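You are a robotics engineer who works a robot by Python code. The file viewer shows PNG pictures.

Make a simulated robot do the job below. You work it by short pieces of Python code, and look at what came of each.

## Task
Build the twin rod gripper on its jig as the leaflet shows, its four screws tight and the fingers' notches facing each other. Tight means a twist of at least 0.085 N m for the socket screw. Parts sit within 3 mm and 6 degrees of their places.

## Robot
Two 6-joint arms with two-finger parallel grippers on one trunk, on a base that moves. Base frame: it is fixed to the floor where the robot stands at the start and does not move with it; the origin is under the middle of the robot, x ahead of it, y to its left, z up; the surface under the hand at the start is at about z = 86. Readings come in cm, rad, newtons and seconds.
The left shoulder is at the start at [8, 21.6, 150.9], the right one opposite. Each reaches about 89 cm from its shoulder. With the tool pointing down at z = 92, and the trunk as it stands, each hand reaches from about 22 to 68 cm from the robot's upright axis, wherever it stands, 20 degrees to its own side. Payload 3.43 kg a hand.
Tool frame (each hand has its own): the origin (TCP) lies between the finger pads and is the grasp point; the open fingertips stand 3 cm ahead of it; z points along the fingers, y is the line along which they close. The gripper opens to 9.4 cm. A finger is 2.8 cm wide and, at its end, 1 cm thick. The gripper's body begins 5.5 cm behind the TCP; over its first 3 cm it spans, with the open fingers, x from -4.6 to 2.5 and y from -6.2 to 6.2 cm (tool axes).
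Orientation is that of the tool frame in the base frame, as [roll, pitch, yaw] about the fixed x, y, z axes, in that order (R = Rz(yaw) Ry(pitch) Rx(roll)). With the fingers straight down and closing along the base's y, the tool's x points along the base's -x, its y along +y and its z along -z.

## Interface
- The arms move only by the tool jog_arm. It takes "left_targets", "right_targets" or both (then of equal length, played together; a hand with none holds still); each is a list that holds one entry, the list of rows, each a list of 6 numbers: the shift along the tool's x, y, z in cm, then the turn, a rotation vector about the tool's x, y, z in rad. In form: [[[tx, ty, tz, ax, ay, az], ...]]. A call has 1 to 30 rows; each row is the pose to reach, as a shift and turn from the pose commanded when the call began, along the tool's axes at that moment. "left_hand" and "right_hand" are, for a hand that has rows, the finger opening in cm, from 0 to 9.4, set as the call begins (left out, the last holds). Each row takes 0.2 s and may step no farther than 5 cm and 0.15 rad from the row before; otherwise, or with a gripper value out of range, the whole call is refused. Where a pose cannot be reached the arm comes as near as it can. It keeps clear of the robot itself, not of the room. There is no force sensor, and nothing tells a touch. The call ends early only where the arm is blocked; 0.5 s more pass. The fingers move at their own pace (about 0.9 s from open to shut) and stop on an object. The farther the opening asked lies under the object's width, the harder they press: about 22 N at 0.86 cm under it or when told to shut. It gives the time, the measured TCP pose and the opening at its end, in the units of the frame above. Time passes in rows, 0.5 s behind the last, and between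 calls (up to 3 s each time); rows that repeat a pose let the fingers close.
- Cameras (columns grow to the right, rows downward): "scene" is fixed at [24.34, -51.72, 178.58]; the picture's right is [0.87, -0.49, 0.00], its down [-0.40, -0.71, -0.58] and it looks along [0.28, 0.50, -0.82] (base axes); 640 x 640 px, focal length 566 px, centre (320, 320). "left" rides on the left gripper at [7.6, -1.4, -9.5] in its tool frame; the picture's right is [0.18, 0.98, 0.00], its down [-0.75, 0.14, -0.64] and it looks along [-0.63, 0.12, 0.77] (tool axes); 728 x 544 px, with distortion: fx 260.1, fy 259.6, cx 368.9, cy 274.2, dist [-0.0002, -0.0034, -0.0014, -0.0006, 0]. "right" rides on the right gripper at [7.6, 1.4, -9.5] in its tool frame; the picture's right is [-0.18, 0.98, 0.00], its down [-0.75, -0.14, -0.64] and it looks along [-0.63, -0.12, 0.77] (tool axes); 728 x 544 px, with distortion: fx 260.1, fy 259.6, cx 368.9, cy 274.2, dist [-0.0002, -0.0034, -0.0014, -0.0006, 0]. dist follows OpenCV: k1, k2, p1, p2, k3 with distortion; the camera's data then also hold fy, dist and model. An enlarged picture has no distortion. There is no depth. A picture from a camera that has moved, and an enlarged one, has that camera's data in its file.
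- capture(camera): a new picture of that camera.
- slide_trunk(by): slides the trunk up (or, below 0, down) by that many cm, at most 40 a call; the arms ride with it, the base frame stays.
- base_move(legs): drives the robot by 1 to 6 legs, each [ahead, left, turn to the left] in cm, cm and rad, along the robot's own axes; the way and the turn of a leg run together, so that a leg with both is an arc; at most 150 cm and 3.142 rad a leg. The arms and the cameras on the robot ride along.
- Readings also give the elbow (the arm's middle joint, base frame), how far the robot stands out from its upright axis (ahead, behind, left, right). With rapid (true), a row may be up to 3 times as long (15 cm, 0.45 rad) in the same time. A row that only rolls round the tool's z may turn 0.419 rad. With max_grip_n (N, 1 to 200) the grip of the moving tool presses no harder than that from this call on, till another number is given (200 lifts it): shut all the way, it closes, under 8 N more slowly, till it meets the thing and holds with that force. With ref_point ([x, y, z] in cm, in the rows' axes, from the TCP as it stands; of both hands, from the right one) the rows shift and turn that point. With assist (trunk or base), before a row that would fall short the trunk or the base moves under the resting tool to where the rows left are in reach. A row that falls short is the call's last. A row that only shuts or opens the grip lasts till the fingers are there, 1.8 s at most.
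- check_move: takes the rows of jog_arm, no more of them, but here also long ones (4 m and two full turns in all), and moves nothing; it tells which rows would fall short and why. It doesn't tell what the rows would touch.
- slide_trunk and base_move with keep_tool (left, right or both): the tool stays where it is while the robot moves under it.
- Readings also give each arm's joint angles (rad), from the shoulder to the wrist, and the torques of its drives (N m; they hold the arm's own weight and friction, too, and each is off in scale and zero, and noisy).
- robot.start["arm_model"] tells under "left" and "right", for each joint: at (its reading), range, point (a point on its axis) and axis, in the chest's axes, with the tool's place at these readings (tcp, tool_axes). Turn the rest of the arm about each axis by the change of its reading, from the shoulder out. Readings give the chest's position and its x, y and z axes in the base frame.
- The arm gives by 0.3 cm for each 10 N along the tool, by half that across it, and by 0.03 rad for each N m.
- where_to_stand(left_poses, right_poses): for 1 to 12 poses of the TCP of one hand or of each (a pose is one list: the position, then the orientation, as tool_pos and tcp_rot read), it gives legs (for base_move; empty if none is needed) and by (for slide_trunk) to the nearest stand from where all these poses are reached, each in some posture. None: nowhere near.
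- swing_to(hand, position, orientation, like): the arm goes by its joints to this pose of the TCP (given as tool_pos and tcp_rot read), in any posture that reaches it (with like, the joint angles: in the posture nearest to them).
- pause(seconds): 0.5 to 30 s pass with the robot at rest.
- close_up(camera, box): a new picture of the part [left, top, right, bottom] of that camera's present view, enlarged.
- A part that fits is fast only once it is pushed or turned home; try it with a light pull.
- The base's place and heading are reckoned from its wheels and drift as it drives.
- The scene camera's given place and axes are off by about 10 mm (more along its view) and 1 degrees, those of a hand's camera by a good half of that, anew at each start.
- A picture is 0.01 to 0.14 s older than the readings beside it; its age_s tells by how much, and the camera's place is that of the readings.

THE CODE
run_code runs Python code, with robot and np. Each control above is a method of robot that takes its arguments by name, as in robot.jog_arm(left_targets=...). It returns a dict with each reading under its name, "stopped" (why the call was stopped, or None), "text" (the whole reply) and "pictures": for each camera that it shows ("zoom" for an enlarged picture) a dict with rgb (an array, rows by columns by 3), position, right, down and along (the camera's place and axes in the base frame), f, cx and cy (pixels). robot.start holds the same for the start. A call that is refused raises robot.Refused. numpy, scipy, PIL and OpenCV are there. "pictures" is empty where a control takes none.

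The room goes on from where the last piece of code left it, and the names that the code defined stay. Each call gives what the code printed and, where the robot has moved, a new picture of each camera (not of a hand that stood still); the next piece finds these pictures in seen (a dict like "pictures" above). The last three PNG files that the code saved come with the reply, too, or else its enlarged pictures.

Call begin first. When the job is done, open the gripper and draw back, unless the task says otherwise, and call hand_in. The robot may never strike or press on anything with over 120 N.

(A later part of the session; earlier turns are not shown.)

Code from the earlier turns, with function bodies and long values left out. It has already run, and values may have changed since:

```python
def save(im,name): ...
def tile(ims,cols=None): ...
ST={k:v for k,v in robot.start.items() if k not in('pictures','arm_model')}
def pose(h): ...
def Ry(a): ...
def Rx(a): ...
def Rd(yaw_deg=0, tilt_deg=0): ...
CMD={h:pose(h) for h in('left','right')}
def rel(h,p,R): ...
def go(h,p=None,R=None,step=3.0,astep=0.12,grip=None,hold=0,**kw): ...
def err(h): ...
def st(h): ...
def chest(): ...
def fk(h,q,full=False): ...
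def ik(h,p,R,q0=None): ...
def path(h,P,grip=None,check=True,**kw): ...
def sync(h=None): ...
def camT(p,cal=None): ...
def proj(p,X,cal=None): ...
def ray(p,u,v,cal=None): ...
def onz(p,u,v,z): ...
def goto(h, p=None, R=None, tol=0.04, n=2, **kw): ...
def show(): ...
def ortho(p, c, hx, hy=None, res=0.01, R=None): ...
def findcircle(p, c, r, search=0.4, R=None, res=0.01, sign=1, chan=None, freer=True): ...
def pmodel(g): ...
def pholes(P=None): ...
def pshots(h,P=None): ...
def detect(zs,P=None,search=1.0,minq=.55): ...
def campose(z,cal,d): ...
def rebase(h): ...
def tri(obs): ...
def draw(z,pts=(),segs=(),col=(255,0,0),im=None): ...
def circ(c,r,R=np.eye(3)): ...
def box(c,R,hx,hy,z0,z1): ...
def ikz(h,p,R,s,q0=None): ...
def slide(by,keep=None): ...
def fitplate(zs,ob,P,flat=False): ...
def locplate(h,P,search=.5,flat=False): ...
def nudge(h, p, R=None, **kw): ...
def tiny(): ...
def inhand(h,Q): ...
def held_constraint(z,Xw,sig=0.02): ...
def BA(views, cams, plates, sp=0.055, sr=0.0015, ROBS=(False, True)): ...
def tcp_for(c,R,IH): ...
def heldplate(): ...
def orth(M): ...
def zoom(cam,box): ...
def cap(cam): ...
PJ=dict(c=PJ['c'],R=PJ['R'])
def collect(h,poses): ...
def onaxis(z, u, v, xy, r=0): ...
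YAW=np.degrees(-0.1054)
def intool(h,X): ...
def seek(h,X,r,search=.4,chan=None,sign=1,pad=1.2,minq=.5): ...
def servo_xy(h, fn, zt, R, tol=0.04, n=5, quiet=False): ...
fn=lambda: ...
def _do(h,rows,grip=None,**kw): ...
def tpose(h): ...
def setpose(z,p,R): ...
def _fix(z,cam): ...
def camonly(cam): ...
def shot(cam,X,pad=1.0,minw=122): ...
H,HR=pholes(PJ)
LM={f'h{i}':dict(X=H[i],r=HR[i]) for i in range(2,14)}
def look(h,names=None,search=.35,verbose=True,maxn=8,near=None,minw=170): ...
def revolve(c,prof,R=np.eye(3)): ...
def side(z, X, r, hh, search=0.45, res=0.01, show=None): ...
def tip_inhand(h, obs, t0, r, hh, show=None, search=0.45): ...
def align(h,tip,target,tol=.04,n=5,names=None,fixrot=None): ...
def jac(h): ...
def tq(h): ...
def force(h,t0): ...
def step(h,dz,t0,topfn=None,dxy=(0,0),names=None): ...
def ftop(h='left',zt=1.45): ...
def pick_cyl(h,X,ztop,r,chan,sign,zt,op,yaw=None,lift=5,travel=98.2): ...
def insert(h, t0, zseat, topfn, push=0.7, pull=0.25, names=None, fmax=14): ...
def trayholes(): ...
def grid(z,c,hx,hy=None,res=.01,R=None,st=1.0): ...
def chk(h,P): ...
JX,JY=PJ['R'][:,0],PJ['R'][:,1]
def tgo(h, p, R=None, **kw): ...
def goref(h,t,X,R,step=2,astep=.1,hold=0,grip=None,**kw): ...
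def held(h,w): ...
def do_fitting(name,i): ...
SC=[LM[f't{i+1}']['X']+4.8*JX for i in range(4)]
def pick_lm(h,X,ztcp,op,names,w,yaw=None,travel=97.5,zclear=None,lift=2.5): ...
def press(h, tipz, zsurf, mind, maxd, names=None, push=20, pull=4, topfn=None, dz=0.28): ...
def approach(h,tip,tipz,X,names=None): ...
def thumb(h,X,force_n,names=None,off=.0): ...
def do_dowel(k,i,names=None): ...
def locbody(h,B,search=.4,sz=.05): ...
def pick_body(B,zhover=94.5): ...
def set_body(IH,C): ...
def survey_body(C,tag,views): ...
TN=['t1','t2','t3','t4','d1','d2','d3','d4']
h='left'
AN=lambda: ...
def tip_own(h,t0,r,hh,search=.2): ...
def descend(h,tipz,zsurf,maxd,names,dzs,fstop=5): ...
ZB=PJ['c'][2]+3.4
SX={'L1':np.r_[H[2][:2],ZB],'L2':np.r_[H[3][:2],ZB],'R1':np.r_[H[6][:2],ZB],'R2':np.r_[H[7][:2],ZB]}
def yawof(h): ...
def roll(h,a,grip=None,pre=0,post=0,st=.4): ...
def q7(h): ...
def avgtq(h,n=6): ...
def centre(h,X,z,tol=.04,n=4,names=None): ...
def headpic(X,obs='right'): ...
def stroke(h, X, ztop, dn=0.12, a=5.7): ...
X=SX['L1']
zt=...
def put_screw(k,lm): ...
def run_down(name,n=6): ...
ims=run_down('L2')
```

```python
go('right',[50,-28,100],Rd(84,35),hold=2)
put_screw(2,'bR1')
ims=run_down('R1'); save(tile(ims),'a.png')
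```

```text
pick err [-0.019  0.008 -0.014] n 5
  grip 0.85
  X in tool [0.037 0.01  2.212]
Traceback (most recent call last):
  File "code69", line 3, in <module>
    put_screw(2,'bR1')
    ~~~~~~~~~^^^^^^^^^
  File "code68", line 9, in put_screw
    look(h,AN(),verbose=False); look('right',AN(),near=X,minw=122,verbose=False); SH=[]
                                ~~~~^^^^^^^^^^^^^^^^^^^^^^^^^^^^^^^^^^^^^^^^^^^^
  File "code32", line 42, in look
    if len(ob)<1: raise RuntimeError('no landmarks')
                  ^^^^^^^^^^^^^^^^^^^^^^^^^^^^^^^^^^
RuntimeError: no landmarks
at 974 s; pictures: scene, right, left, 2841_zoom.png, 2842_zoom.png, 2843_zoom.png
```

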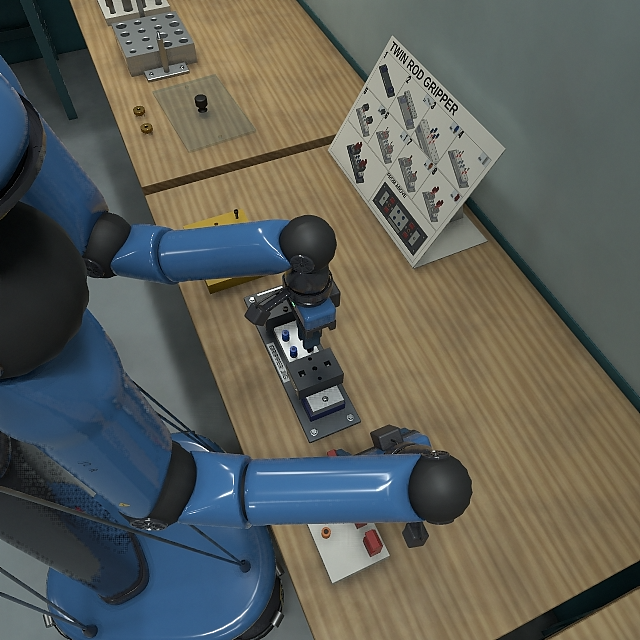

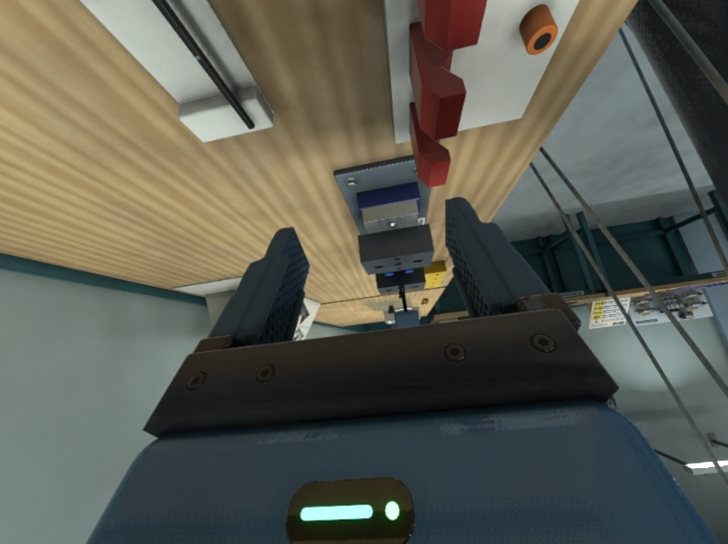

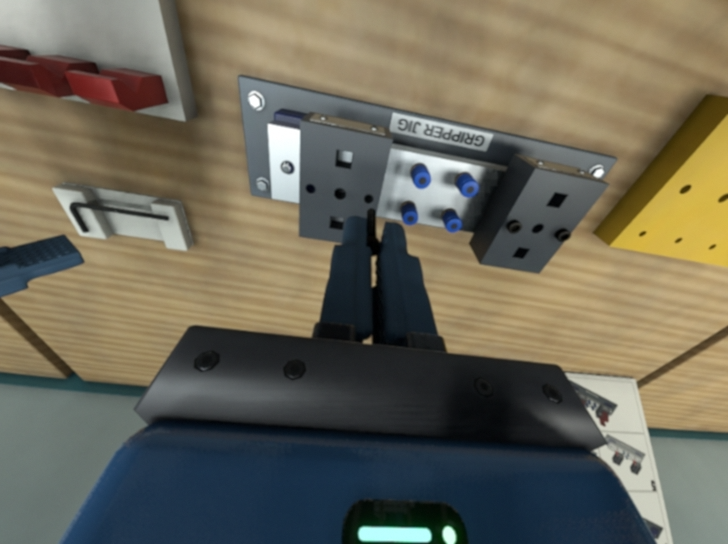

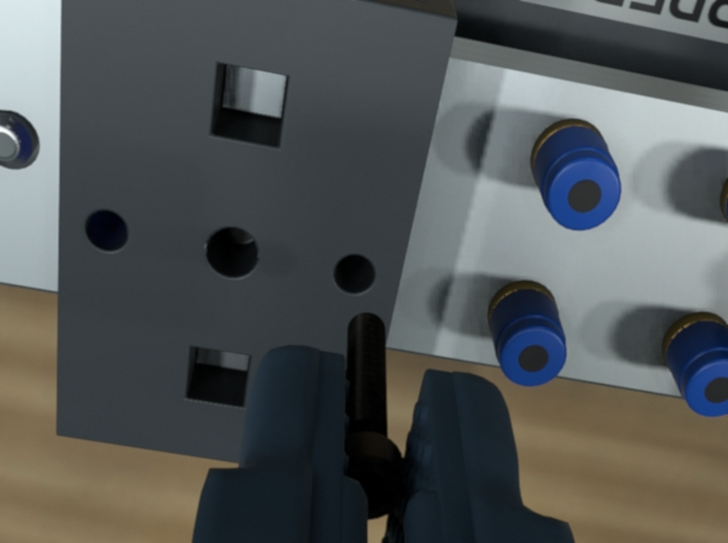

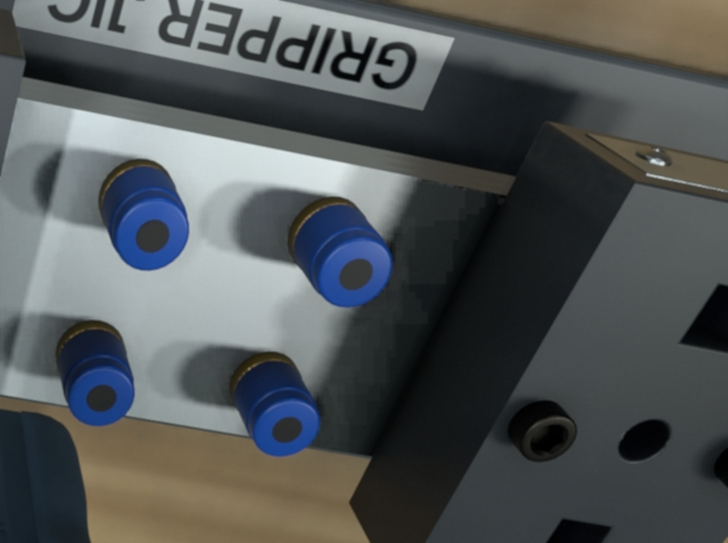

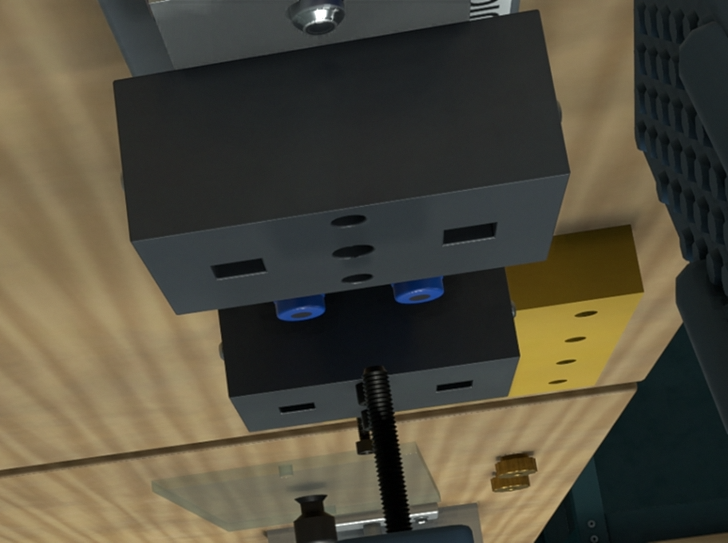

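```python
go('right',[50.5,-26,103],Rd(84,28),hold=2)
def fetch_screw(k,lm):
    h='left'
    go(h,CMD[h][0]+[0,0,1.5]); roll(h,q7(h)-.5,grip=2.2); go(h,np.r_[CMD[h][0][:2],100],Rd(YAW))
    go(h,np.r_[SC[k][:2],100])
    top=pick_lm(h,np.r_[SC[k][:2],90.9],93.15,2.2,TN,.88,travel=97,lift=3)
    go(h,np.r_[CMD[h][0][:2],102.6],step=1.5)
    X=LM[lm]['X']; go(h,np.r_[X[:2],102.6],step=1.5,hold=2); held(h,.88); return top
def drop_screw(top,lm):
    h='left'; X=LM[lm]['X']
    look(h,AN(),verbose=False); look('right',AN(),near=X,minw=122); SH=[]
    a=tip_inhand(h,'right',[top[0],0,3.9],.285,.3,SH,search=.2); b=tip_inhand(h,'right',[a[0],0,5.8],.285,.3,SH,search=.2)
    tip=tip_own(h,b,.29,.3); tipz=top[2]+4.6; save(tile(SH),'s.png')
    if abs(b[0]-top[0])>.13 or abs(tip[1])>.15: raise RuntimeError('screw askew')
    approach(h,tip,tipz,X,AN()); held(h,.88)
    d,F,t0=descend(h,tipz,X[2],3.9,AN(),[.25,.25,.25,.5,.6,.6,.6,.3]+[.2]*6,5)
    if d<3.35: raise RuntimeError('screw stuck high')
    go(h,CMD[h][0]+[0,0,.03*F],hold=1); go(h,grip=1.7,hold=4); go(h,CMD[h][0]+[0,0,1.0],hold=1); del LM[lm]
drop_screw(np.array([.037,.01,2.212]),'bR1')
ims=run_down('R1'); save(tile(ims),'a.png')
```

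```text
Traceback (most recent call last):
  File "code70", line 2, in <module>
    go('right',[50.5,-26,103],Rd(84,28),hold=2)
    ~~^^^^^^^^^^^^^^^^^^^^^^^^^^^^^^^^^^^^^^^^^
  File "code5", line 23, in go
    return path(h,P,grip,**kw)
  File "code6", line 40, in path
    if m<0.012: raise RuntimeError(f'unreachable {a} q={q} m={m}')
                ^^^^^^^^^^^^^^^^^^^^^^^^^^^^^^^^^^^^^^^^^^^^^^^^^^
RuntimeError: unreachable [ 50.25 -27.   101.5 ] q=[ 0.493 -0.038  0.     1.873  0.56  -1.997 -1.764] m=0.0100385573409707
at 974 s; pictures: none, as the robot has not moved
```

```python
for p,y,t in [([48,-25,102],70,28),([49,-25,102],72,25),([50,-24,101.5],80,22),([50,-24,102],70,20)]: print(p,y,t,round(ik('right',np.array(p),Rd(y,t))[1],3))
go('right',[49,-25,102],Rd(72,25),hold=2)
def fetch_screw(k,lm):
    h='left'
    go(h,CMD[h][0]+[0,0,1.5]); roll(h,q7(h)-.5,grip=2.2); go(h,np.r_[CMD[h][0][:2],100],Rd(YAW))
    go(h,np.r_[SC[k][:2],100])
    top=pick_lm(h,np.r_[SC[k][:2],90.9],93.15,2.2,TN,.88,travel=97,lift=3)
    go(h,np.r_[CMD[h][0][:2],102.6],step=1.5)
    X=LM[lm]['X']; go(h,np.r_[X[:2],102.6],step=1.5,hold=2); held(h,.88); return top
def drop_screw(top,lm):
    h='left'; X=LM[lm]['X']
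    look(h,AN(),verbose=False); look('right',AN(),near=X,minw=122); SH=[]
    a=tip_inhand(h,'right',[top[0],0,3.9],.285,.3,SH,search=.2); b=tip_inhand(h,'right',[a[0],0,5.8],.285,.3,SH,search=.2)
    tip=tip_own(h,b,.29,.3); tipz=top[2]+4.6; save(tile(SH),'s.png')
    if abs(b[0]-top[0])>.13 or abs(tip[1])>.15: raise RuntimeError('screw askew')
    approach(h,tip,tipz,X,AN()); held(h,.88)
    d,F,t0=descend(h,tipz,X[2],3.9,AN(),[.25,.25,.25,.5,.6,.6,.6,.3]+[.2]*6,5)
    if d<3.35: raise RuntimeError('screw stuck high')
    go(h,CMD[h][0]+[0,0,.03*F],hold=1); go(h,grip=1.7,hold=4); go(h,CMD[h][0]+[0,0,1.0],hold=1); del LM[lm]
drop_screw(np.array([.037,.01,2.212]),'bR1')
ims=run_down('R1'); save(tile(ims),'a.png')
```

```text
[48, -25, 102] 70 28 0.125
[49, -25, 102] 72 25 0.112
[50, -24, 101.5] 80 22 0.088
[50, -24, 102] 70 20 0.133
  look right: n=5 max=0.4 d=[-0.167  0.035  0.027] [0.001 0.001 0.002] tcp=[ 48.663 -24.715 101.777]
  side: off 0.012 r 0.275 s 30.1 tip in tool [0.049 0.    3.9  ]
  side: off -0.0 r 0.25 s 5.5 tip in tool [0.049 0.    5.8  ]
  own: r 0.29 s 22.6 tip in tool [ 0.049 -0.     5.8  ]
   align err [0.04  0.017] tip z 95.746 n 8
   align err [0.052 0.034] tip z 95.213 n 7
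   align err [ 0.041 -0.043] tip z 95.251 n 7
   align err [ 0.021 -0.061] tip z 95.269 n 7
   align err [-0.082 -0.006] tip z 95.225 n 8
   cmd z 100.78 true [ 50.712  -6.385 100.808] F [0.1 0.  0.7]
   cmd z 100.53 true [ 50.72   -6.386 100.534] F [-0.1  0.2  0.1]
   cmd z 100.28 true [ 50.731  -6.398 100.315] F [-0.2 -0.2  0.6]
   cmd z 99.78 true [50.658 -6.343 99.846] F [ 0.3 -0.  -0.4]
   cmd z 99.18 true [50.709 -6.39  99.208] F [ 0.3 -0.1 -0. ]
   cmd z 98.58 true [50.762 -6.371 98.638] F [-0.1  0.  -0.1]
   cmd z 97.98 true [50.716 -6.354 97.944] F [ 0.3 -0.2 -0.3]
   cmd z 97.68 true [50.688 -6.393 97.598] F [ 0.2  0.1 -0. ]
   cmd z 97.48 true [50.702 -6.403 97.476] F [ 0.3 -0.2 -0.1]
   cmd z 97.28 true [50.743 -6.352 97.255] F [-0.1  0.5 -0.1]
   cmd z 97.08 true [50.71  -6.324 97.173] F [-0.7  0.9  3.5]
   cmd z 96.88 true [50.709 -6.324 97.166] F [-0.8  1.1  6.4]
  depth 3.622 F 6.4
  stroke e [-0.018  0.009  0.007] grip 0.0 0.0 q7 -2.756 tq7 -0.05 F [-0.3  0.4  0.9]
  stroke e [-0.05  -0.05   0.016] grip 0.0 0.0 q7 -2.841 tq7 -0.09 F [-0.2  0.  -0.1]
  stroke e [-0.001 -0.038 -0.024] grip 0.0 0.0 q7 -2.848 tq7 -0.12 F [-0.6  0.   1.2]
  stroke e [0.038 0.014 0.03 ] grip 0.0 0.0 q7 -2.847 tq7 -0.05 F [-0.2  0.1  0.1]
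  stroke e [0.008 0.001 0.052] grip 0.02 0.02 q7 -2.84 tq7 -0.07 F [-0.1  0.2  0.2]
  stroke e [-0.054  0.071 -0.045] grip 0.01 0.01 q7 -2.841 tq7 -0.1 F [ 0.3 -0.3 -1.2]
at 1069 s; pictures: scene, right, left, s.png, a.png
```

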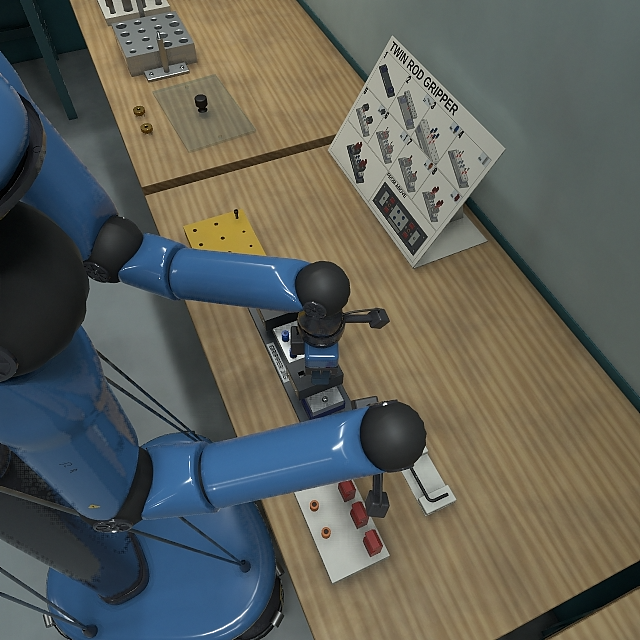

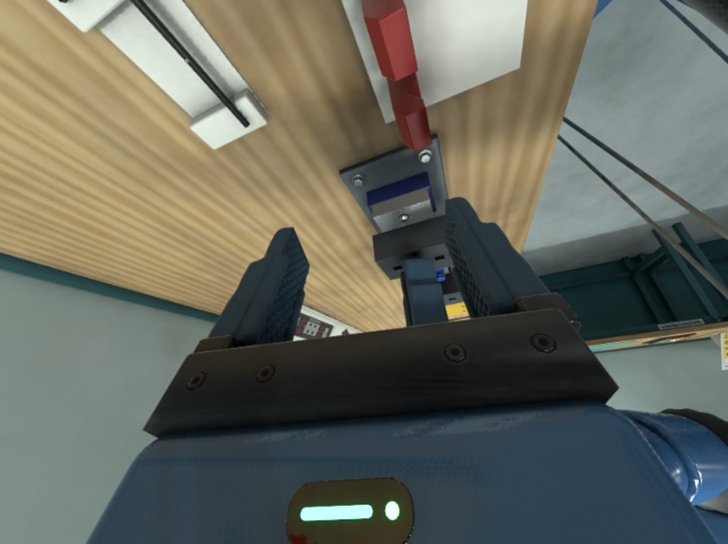

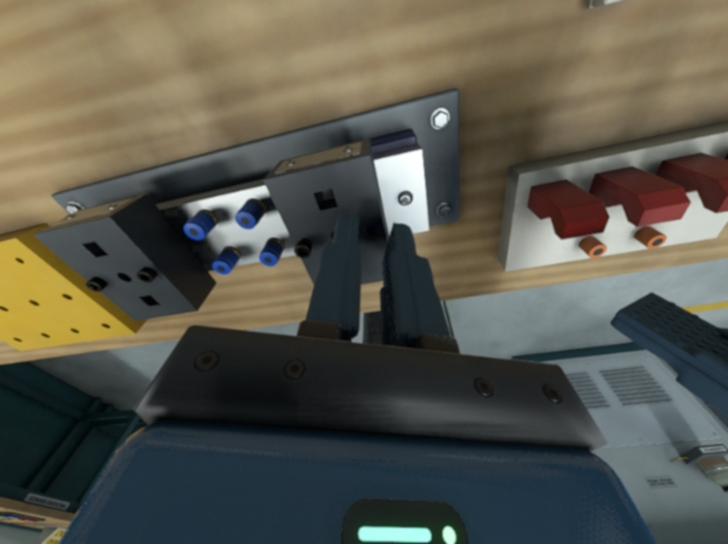

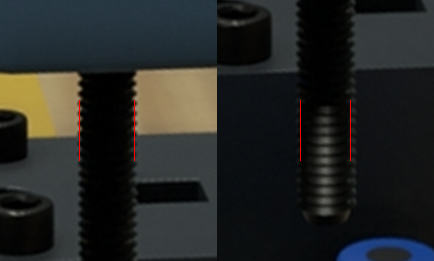

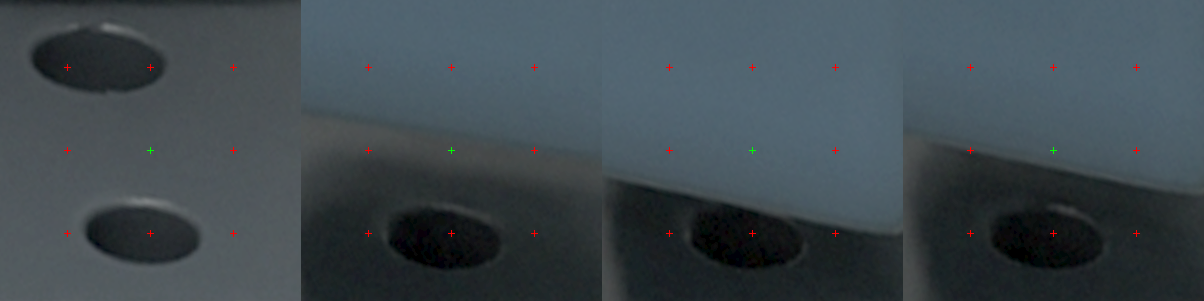

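```python
SX['R1'],SX['R2']=np.r_[H[7][:2],ZB],np.r_[H[6][:2],ZB]
print({k:PJ['R'].T@(v-PJ['c']) for k,v in SX.items()})
go(h,CMD[h][0]+[0,0,2]); roll(h,q7(h)-.8,grip=2.5); go(h,np.r_[SX['R1'][:2]+[2,0],100.5],Rd(YAW),hold=2)
look(h,[k for k in LM if k[0]=='f'])
for k in('bR0','bR2','bL0'):
    f=seek(h,LM[k]['X'],LM[k]['r'],minq=.4); print(k,PJ['R'].T@(f['C']-LM[k]['X']))
z=shot(h,SX['R1']+[0,0,.6],2.5)
save(tile([draw(z,segs=revolve(SX['R1'],[(1.08,.5)])),headpic(SX['R1'])]),'a.png')
```

```text
{'L1': array([-0.   ,  9.901,  3.397]), 'L2': array([-0.   ,  5.701,  3.398]), 'R1': array([-0.   , -5.699,  3.402]), 'R2': array([-0.   , -9.899,  3.403])}
  look left: n=4 max=0.5 d=[0.024 0.088 0.047] [ 0.    -0.     0.001] tcp=[ 52.644  -6.212 100.437]
bR0 [ 0.008 -0.033  0.   ]
bR2 [ 0.022 -0.04   0.   ]
bL0 [-0.02  -0.007  0.   ]
at 1073 s; pictures: scene, left, a.png
```

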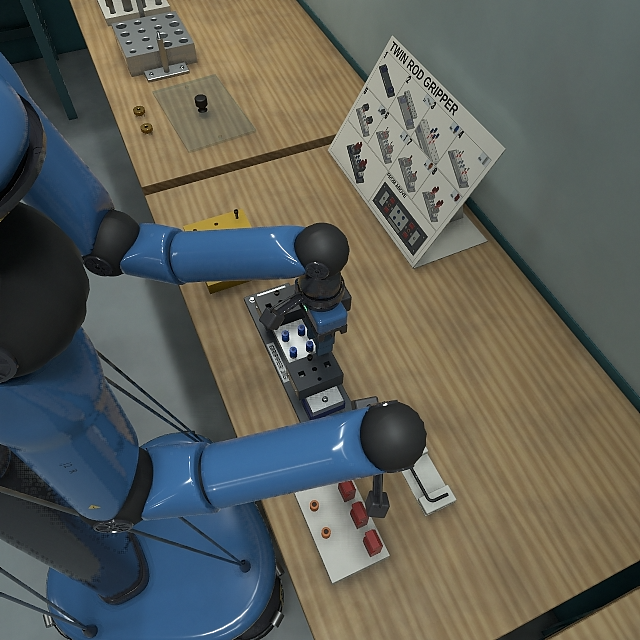

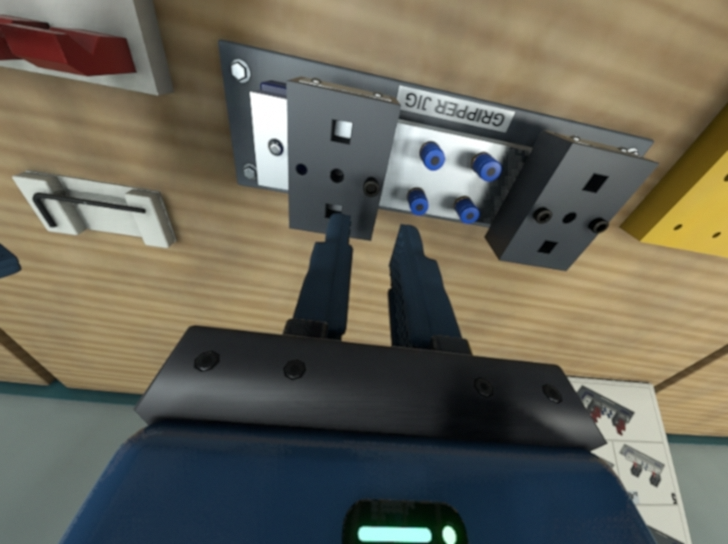

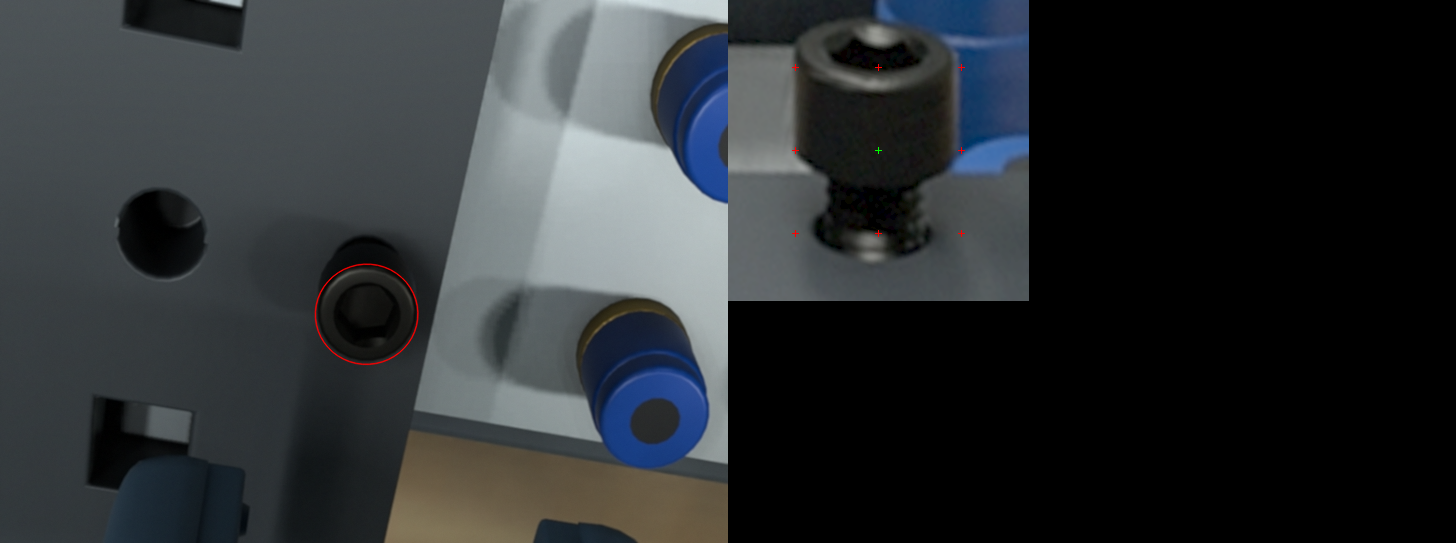

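```python
for k in('bR0','bR2'): LM[k]['X']=seek(h,LM[k]['X'],LM[k]['r'],minq=.4)['C']
def stroke(h,X,ztop,dn=.12,a=5.7):
    z=ZB+max(ztop-.55,.17)+3
    if np.linalg.norm(pose(h)[0][:2]-X[:2])>.5: raise RuntimeError('not over the screw')
    roll(h,q7(h)-2.86 if h=='left' else -2.86-q7(h),grip=1.7,pre=2)
    e=centre(h,X,z); go(h,grip=0,hold=4); w=ST[h+'_grip_width']; t0=tq(h); held(h,.88)
    if dn: go(h,CMD[h][0]+[0,0,-dn])
    roll(h,a,post=1); T_=ST[h+'_joint torques'][6]
    print('  stroke e',e,'grip',w,ST[h+'_grip_width'],'q7',q7(h),'tq7',T_,'F',np.round(force(h,t0),1))
tgo(h,np.r_[SX['R1'][:2],98.8],step=1,hold=1)
ims=run_down('R1'); save(tile(ims),'a.png')
```

```text
stroke e [-0.003  0.007 -0.017] grip 0.88 0.85 q7 -2.843 tq7 -0.1 F [-1.3 -2.   0.5]
  stroke e [-0.03  -0.025 -0.058] grip 0.88 0.88 q7 -2.834 tq7 -0.11 F [0.6 1.  1.9]
  stroke e [ 0.008  0.014 -0.064] grip 0.85 0.85 q7 -2.84 tq7 -0.11 F [-0.4  0.3  1.2]
  stroke e [ 0.018  0.031 -0.024] grip 0.91 0.91 q7 -2.843 tq7 -0.11 F [ 1.2 -0.4  2.4]
  stroke e [-0.011  0.    -0.011] grip 0.85 0.85 q7 -2.834 tq7 -0.12 F [0.5 0.6 1.9]
  stroke e [0.025 0.003 0.021] grip 0.9 0.86 q7 -2.847 tq7 -0.18 F [0.5 0.3 1.5]
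at 1145 s; pictures: scene, left, a.png
```

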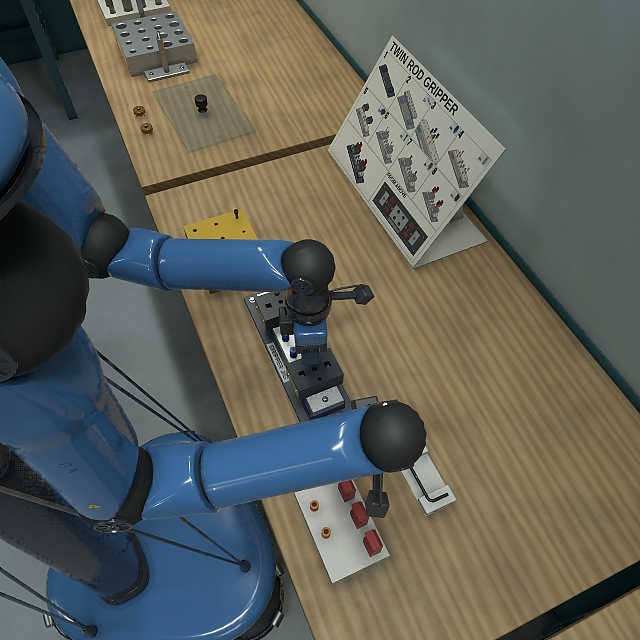

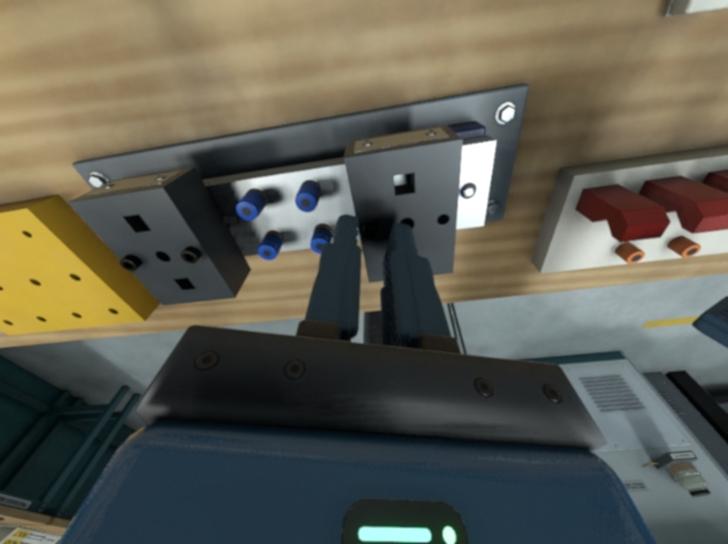

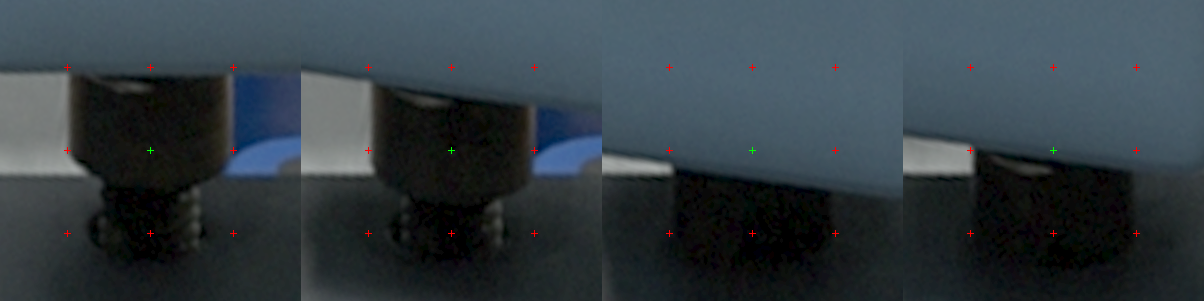

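```python
top=fetch_screw(3,'bR2')
look(h,[k for k in LM if k[0]=='f'])
for k in('bR0','bR2'): X_=seek(h,LM[k]['X'],LM[k]['r'],minq=.4)['C']; print(k,X_-LM[k]['X']); LM[k]['X']=X_
drop_screw(top,'bR2')
ims=run_down('R2'); save(tile(ims),'a.png')
```

```text
pick err [ 0.027  0.043 -0.032] n 4
  grip 0.85
  X in tool [-0.008  0.048  2.214]
  look left: n=4 max=0.1 d=[0.033 0.088 0.042] [ 0.001 -0.    -0.   ] tcp=[ 50.283 -10.442 102.662]
bR0 [ 0.018 -0.003  0.   ]
bR2 [0.02  0.007 0.   ]
  look right: n=3 max=0.5 d=[-0.02   0.048  0.099] [0.001 0.    0.001] tcp=[ 48.73  -24.772 101.759]
  side: off 0.008 r 0.255 s 7.1 tip in tool [0.  0.  3.9]
  side: off 0.004 r 0.275 s 10.7 tip in tool [0.004 0.    5.8  ]
  own: r 0.295 s 21.7 tip in tool [0.004 0.033 5.8  ]
   align err [ 0.08  -0.139] tip z 95.821 n 7
   align err [0.039 0.013] tip z 95.822 n 7
   align err [-0.024  0.057] tip z 95.269 n 6
   align err [0.034 0.009] tip z 95.233 n 6
   cmd z 100.73 true [ 50.157 -10.604 100.781] F [ 0.1 -0.2  0.5]
   cmd z 100.48 true [ 50.184 -10.619 100.533] F [-0.1 -0.2  0.7]
   cmd z 100.23 true [ 50.187 -10.623 100.284] F [ 0.2 -0.3 -0. ]
   cmd z 99.73 true [ 50.167 -10.606  99.745] F [ 0.2 -0.3 -0. ]
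   cmd z 99.13 true [ 50.121 -10.581  99.183] F [-0.3  0.   1.1]
   cmd z 98.53 true [ 50.11  -10.547  98.598] F [-0.1 -0.1  0.9]
   cmd z 97.93 true [ 50.19 -10.61  97.97] F [ 0.2 -0.4 -0.8]
   cmd z 97.63 true [ 50.142 -10.574  97.707] F [ 0.1 -0.3 -0.1]
   cmd z 97.43 true [ 50.116 -10.628  97.517] F [0.2 0.  0.7]
   cmd z 97.23 true [ 50.125 -10.566  97.313] F [ 0.4  1.9 -0.4]
   cmd z 97.03 true [ 50.118 -10.523  97.198] F [0.8 3.4 2.1]
   cmd z 96.83 true [ 50.115 -10.511  97.193] F [-0.3  2.5  8.8]
  depth 3.585 F 8.8
  stroke e [-0.011 -0.017  0.013] grip 0.84 0.85 q7 -2.848 tq7 -0.1 F [-1.  -2.1  2.1]
  stroke e [0.028 0.007 0.014] grip 0.89 0.88 q7 -2.836 tq7 -0.1 F [1.4 3.2 2.7]
  stroke e [-0.005 -0.012 -0.019] grip 0.87 0.87 q7 -2.85 tq7 -0.13 F [ 0.6 -2.3  3.9]
  stroke e [ 0.037 -0.014 -0.021] grip 0.88 0.84 q7 -2.841 tq7 -0.14 F [ 1.2 -2.7 -0.6]
  stroke e [-0.029 -0.006 -0.019] grip 0.87 0.87 q7 -2.843 tq7 -0.14 F [-0.5  0.8  5.1]
  stroke e [ 0.051 -0.038  0.068] grip 0.87 0.9 q7 -2.843 tq7 -0.13 F [-2.3 -2.1  0.4]
at 1260 s; pictures: scene, left, s.png, a.png
```

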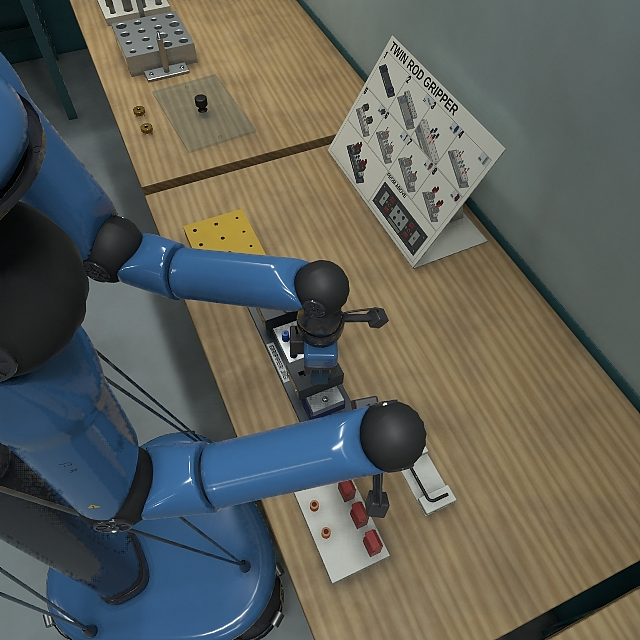

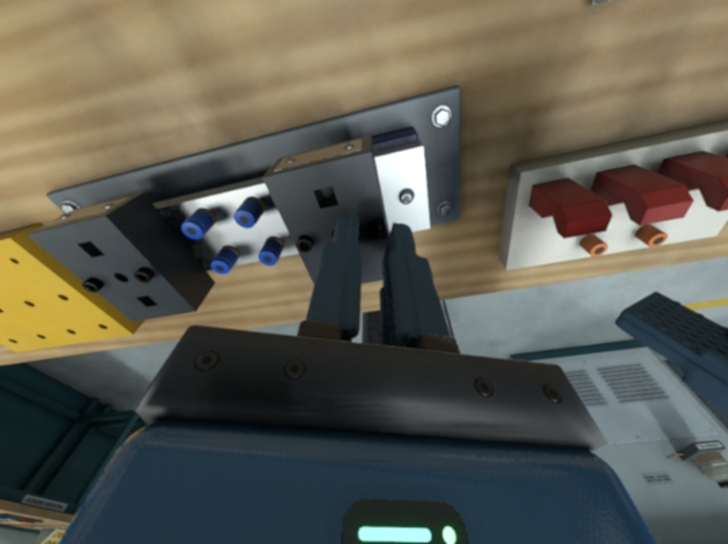

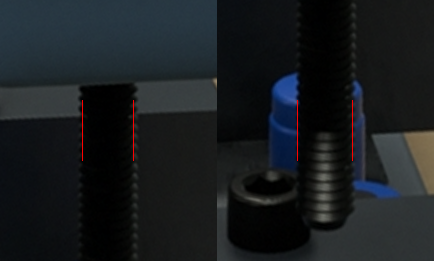

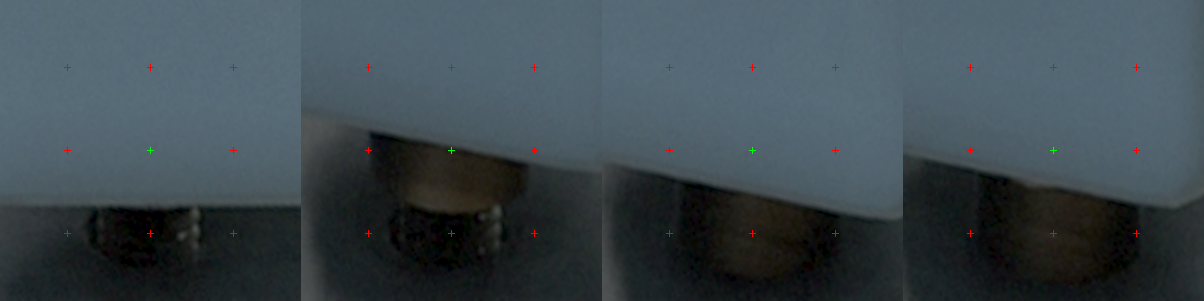

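```python
h='left'; go(h,CMD[h][0]+[0,0,2]); roll(h,q7(h)-.8,grip=5); 
def gam(g,k=.5): return (255*(g/255.)**k).astype(np.uint8)
def socketpic(h,name,off=5.5,z=99.3,yaw=None):
    X=SX[name]+[0,0,.6]; R=Rd(YAW if yaw is None else yaw)
    go(h,np.r_[(X-R[:,0]*off)[:2],z],R,hold=2); look(h,AN(),verbose=False)
    acc=[ortho(shot(h,X,.7),X,.75,res=.004)[0].astype(float) for i in range(3)]
    return np.mean(acc,0)
SP={k:socketpic(h,k) for k in('R2','R1','L2','L1')}
save(tile([gam(v*1.5 if v.max()<160 else v) for v in SP.values()]),'a.png')
go(h,[55,16,101],Rd(YAW))
go('right',[56,-30,100],Rd(30,5)); VK=[]
for p,y,t in [([60,-32,97],0,0),([58,-30,96],90,0),([58,-34,96],-90,0)]:
    go('right',p,Rd(y,t),hold=3); VK.append(shot('right',[57.5,-32.3,88],5.5))
save(tile([z['rgb'] for z in VK],2),'b.png')
```

```text
at 1282 s; pictures: scene, right, left, a.png, b.png
```

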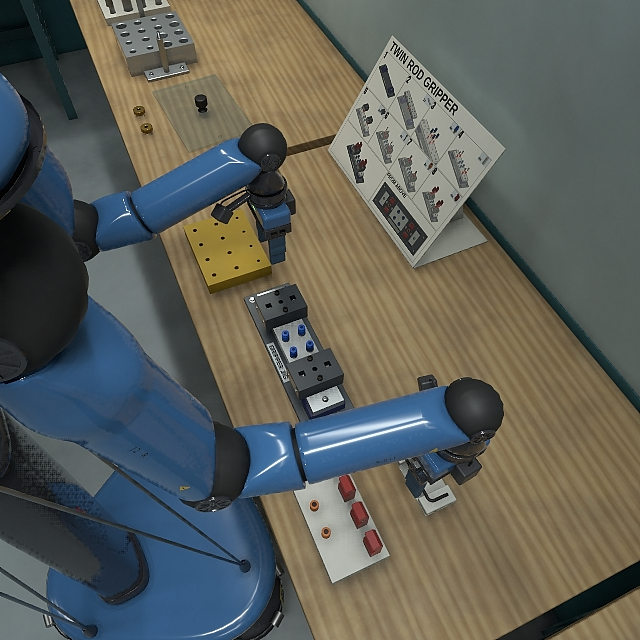

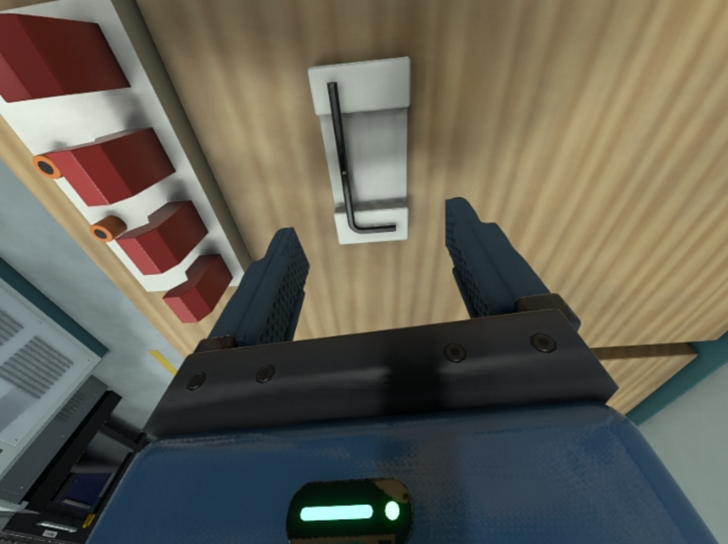

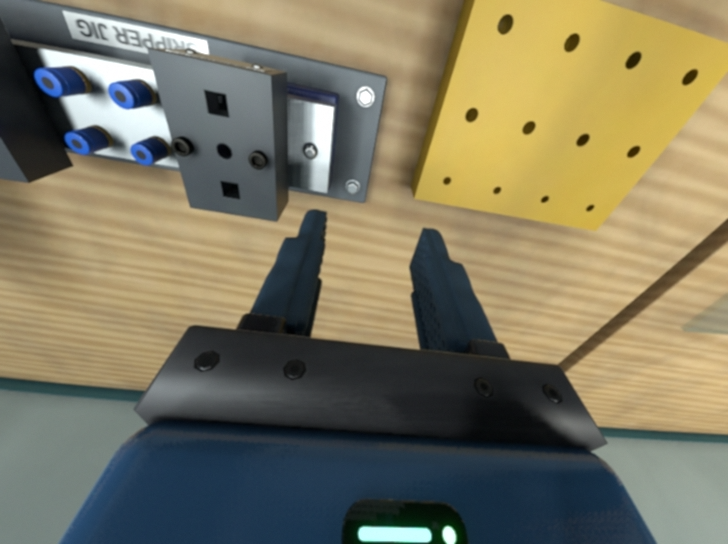

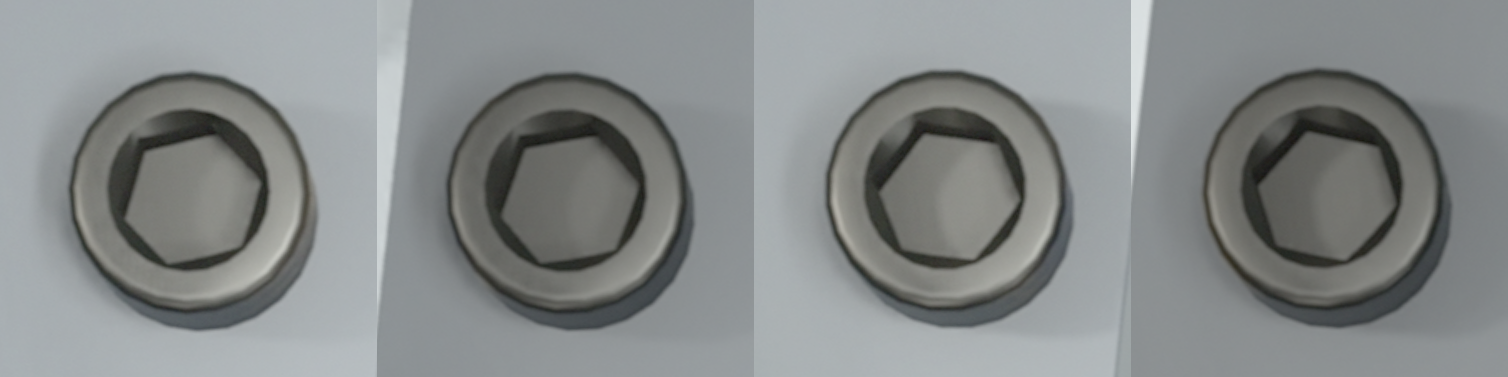

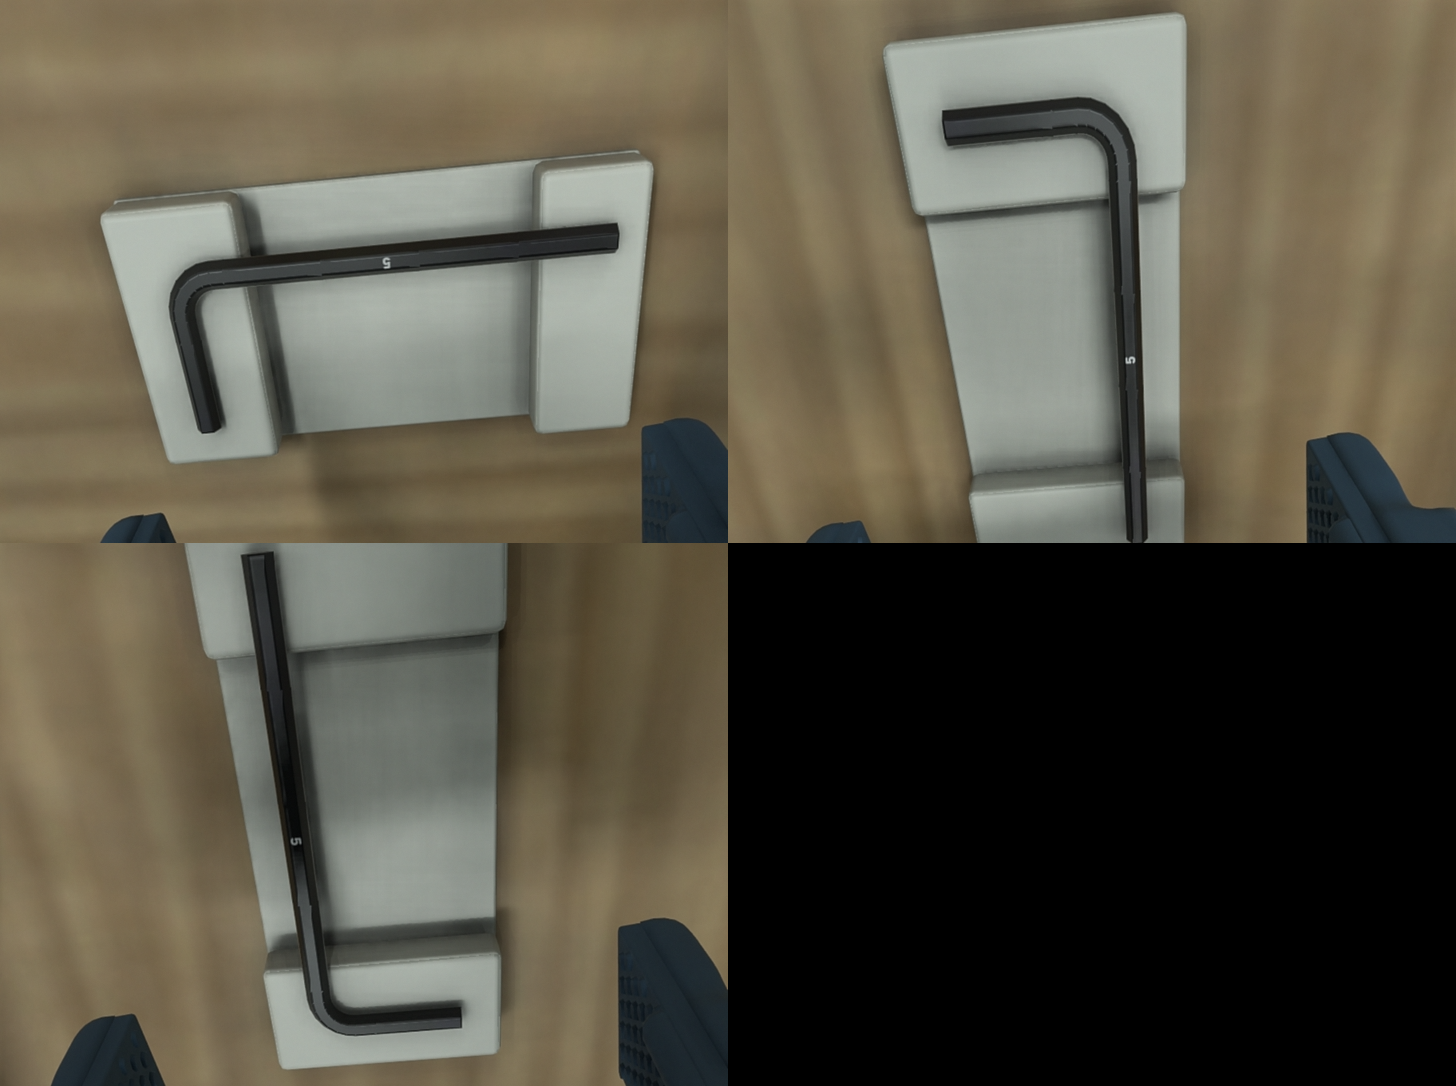

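```python
k0,k1,k2=VK
lab,e=tri([(k0,386,263),(k1,402,360),(k2,295,298)]);print('label',lab,e)
le,e=tri([(k0,618,238),(k1,409,541),(k2,257,12)]);print('long end',le,e)
se,e=tri([(k0,210,428),(k1,217,128),(k2,461,475)]);print('short end',se,e)
print('block',tri([(k0,104,213),(k1,456,18),(k2,280,523)]),tri([(k0,170,462),(k1,158,48),(k2,498,507)]))
print('block inner',tri([(k0,237,200),(k1,455,188),(k2,266,429)]),tri([(k0,541,170),(k1,456,478),(k2,207,113)]))
print('sheet',tri([(k0,296,432),(k1,199,218),(k2,496,393)]))
zk=lab[2]-.25
save(tile([grid(z,[57.5,-32.3,zk],3,6,res=.012) for z in VK[:2]],1),'a.png')
```

```text
label [ 56.484 -31.452  88.111] [0.081, 0.086, 0.058]
long end [ 56.983 -26.788  88.016] [0.122, 0.097, 0.082]
short end [ 59.282 -36.267  87.779] [0.108, 0.097, 0.077]
block (array([ 54.622, -36.995,  87.331]), [0.105, 0.087, 0.084]) (array([ 60.075, -37.621,  87.342]), [0.069, 0.072, 0.05])
block inner (array([ 54.938, -34.343,  87.368]), [0.197, 0.079, 0.144]) (array([ 55.582, -28.1  ,  87.491]), [0.097, 0.078, 0.059])
sheet (array([ 60.301, -34.712,  86.712]), [0.3, 0.114, 0.215])
at 1282 s; pictures: a.png
```

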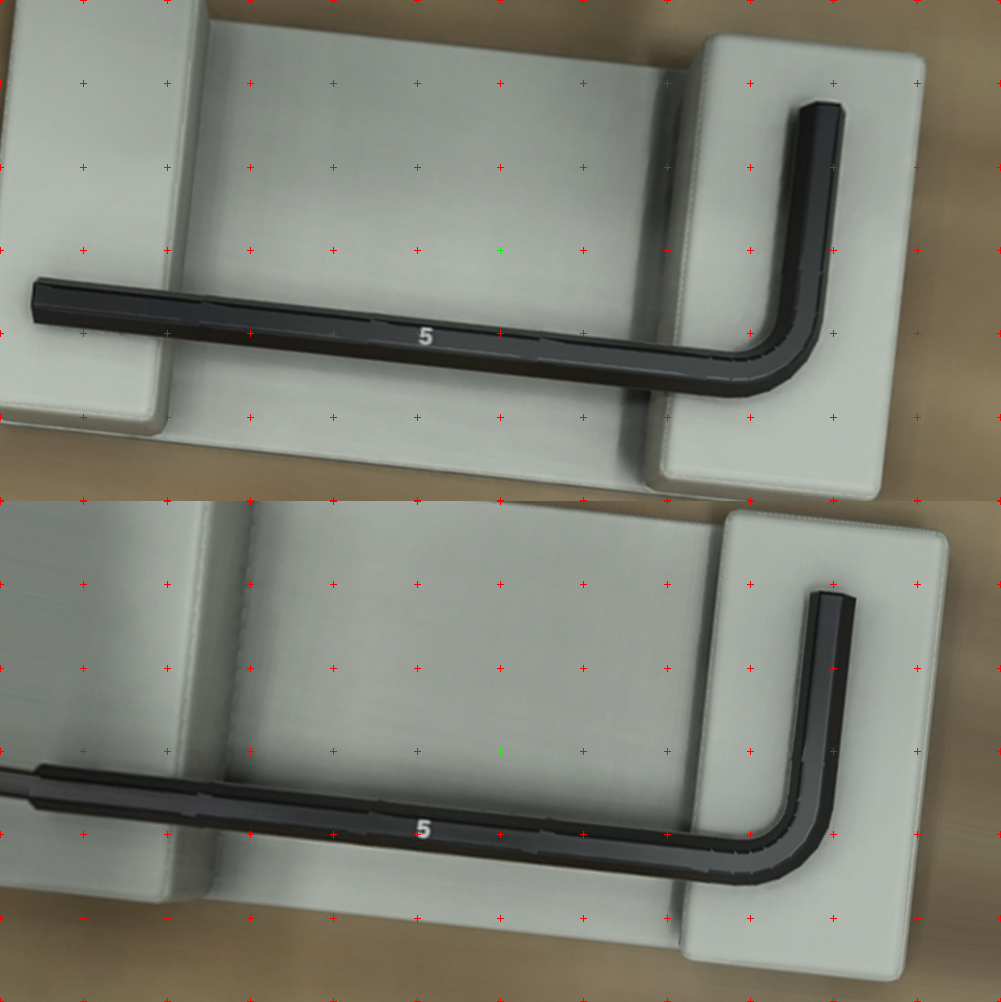

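```python
K0=np.array([55.92,-35.81,87.8]); KR0=np.c_[JY,JX,[0,0,-1.]]   # columns u (long), v (short), w
s_=np.sqrt(.5); KRh=np.c_[[1,0,0.],[0,-s_,-s_],[0,s_,-s_]]; Kh=np.array([66,0,97.])
def A_pose(K,KR,u=5.6,d=2.35): return K+KR@[u,0,-d],np.c_[-KR[:,0],-KR[:,1],KR[:,2]]
def B_pose(K,KR,u=.9,d=1.9): return K+KR@[u,-d,0],np.c_[-KR[:,0],KR[:,2],KR[:,1]]
pa,Ra=A_pose(Kh,KRh); pb,Rb=B_pose(Kh,KRh)
print(ik('right',pa,Ra,[0,.5,0,1.2,.7,-1.5,0]),ik('left',pb,Rb,[0,.5,0,1.2,-.7,-1.5,0]))
go('right',[60,-28,100],Rd(0),grip=.6); go('right',pa+[0,-6,3],Ra); go('right',pa,Ra,hold=1)
go('left',[62,18,102],Rd(0),grip=2.0); go('left',pb-Rb[:,2]*7,Rb,hold=1)
chk('left',[(pb-Rb[:,2]*k,Rb) for k in(4,3,2,1,0)]); st('left'); st('right')
```

```text
(array([-0.102,  0.533,  0.   ,  0.894,  0.795, -1.397, -0.03 ]), np.float64(0.6099582611268064)) (array([-0.121,  0.364,  0.   ,  1.156,  0.786, -1.45 ,  0.049]), np.float64(0.5573566579151181))
['every row is in reach']
left pos [ 66.96   6.37 103.45] err [0.06  0.077 0.157] [0.002 0.004 0.005] grip 1.98 q [-0.016, 0.342, 0.0, 1.353, 0.787, -1.648, 0.103] tq [-0.82, 16.56, 0.75, 10.96, 0.84, 0.01, -0.08] t 1291.2
right pos [71.48 -1.48 98.52] err [-0.12   0.182 -0.142] [0.002 0.    0.004] grip 0.7 q [-0.106, 0.532, 0.0, 0.892, 0.798, -1.398, -0.033] tq [0.28, 19.77, -0.05, 5.63, 1.01, -0.22, -0.05] t 1291.2
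at 1291 s; pictures: scene, right, left
```

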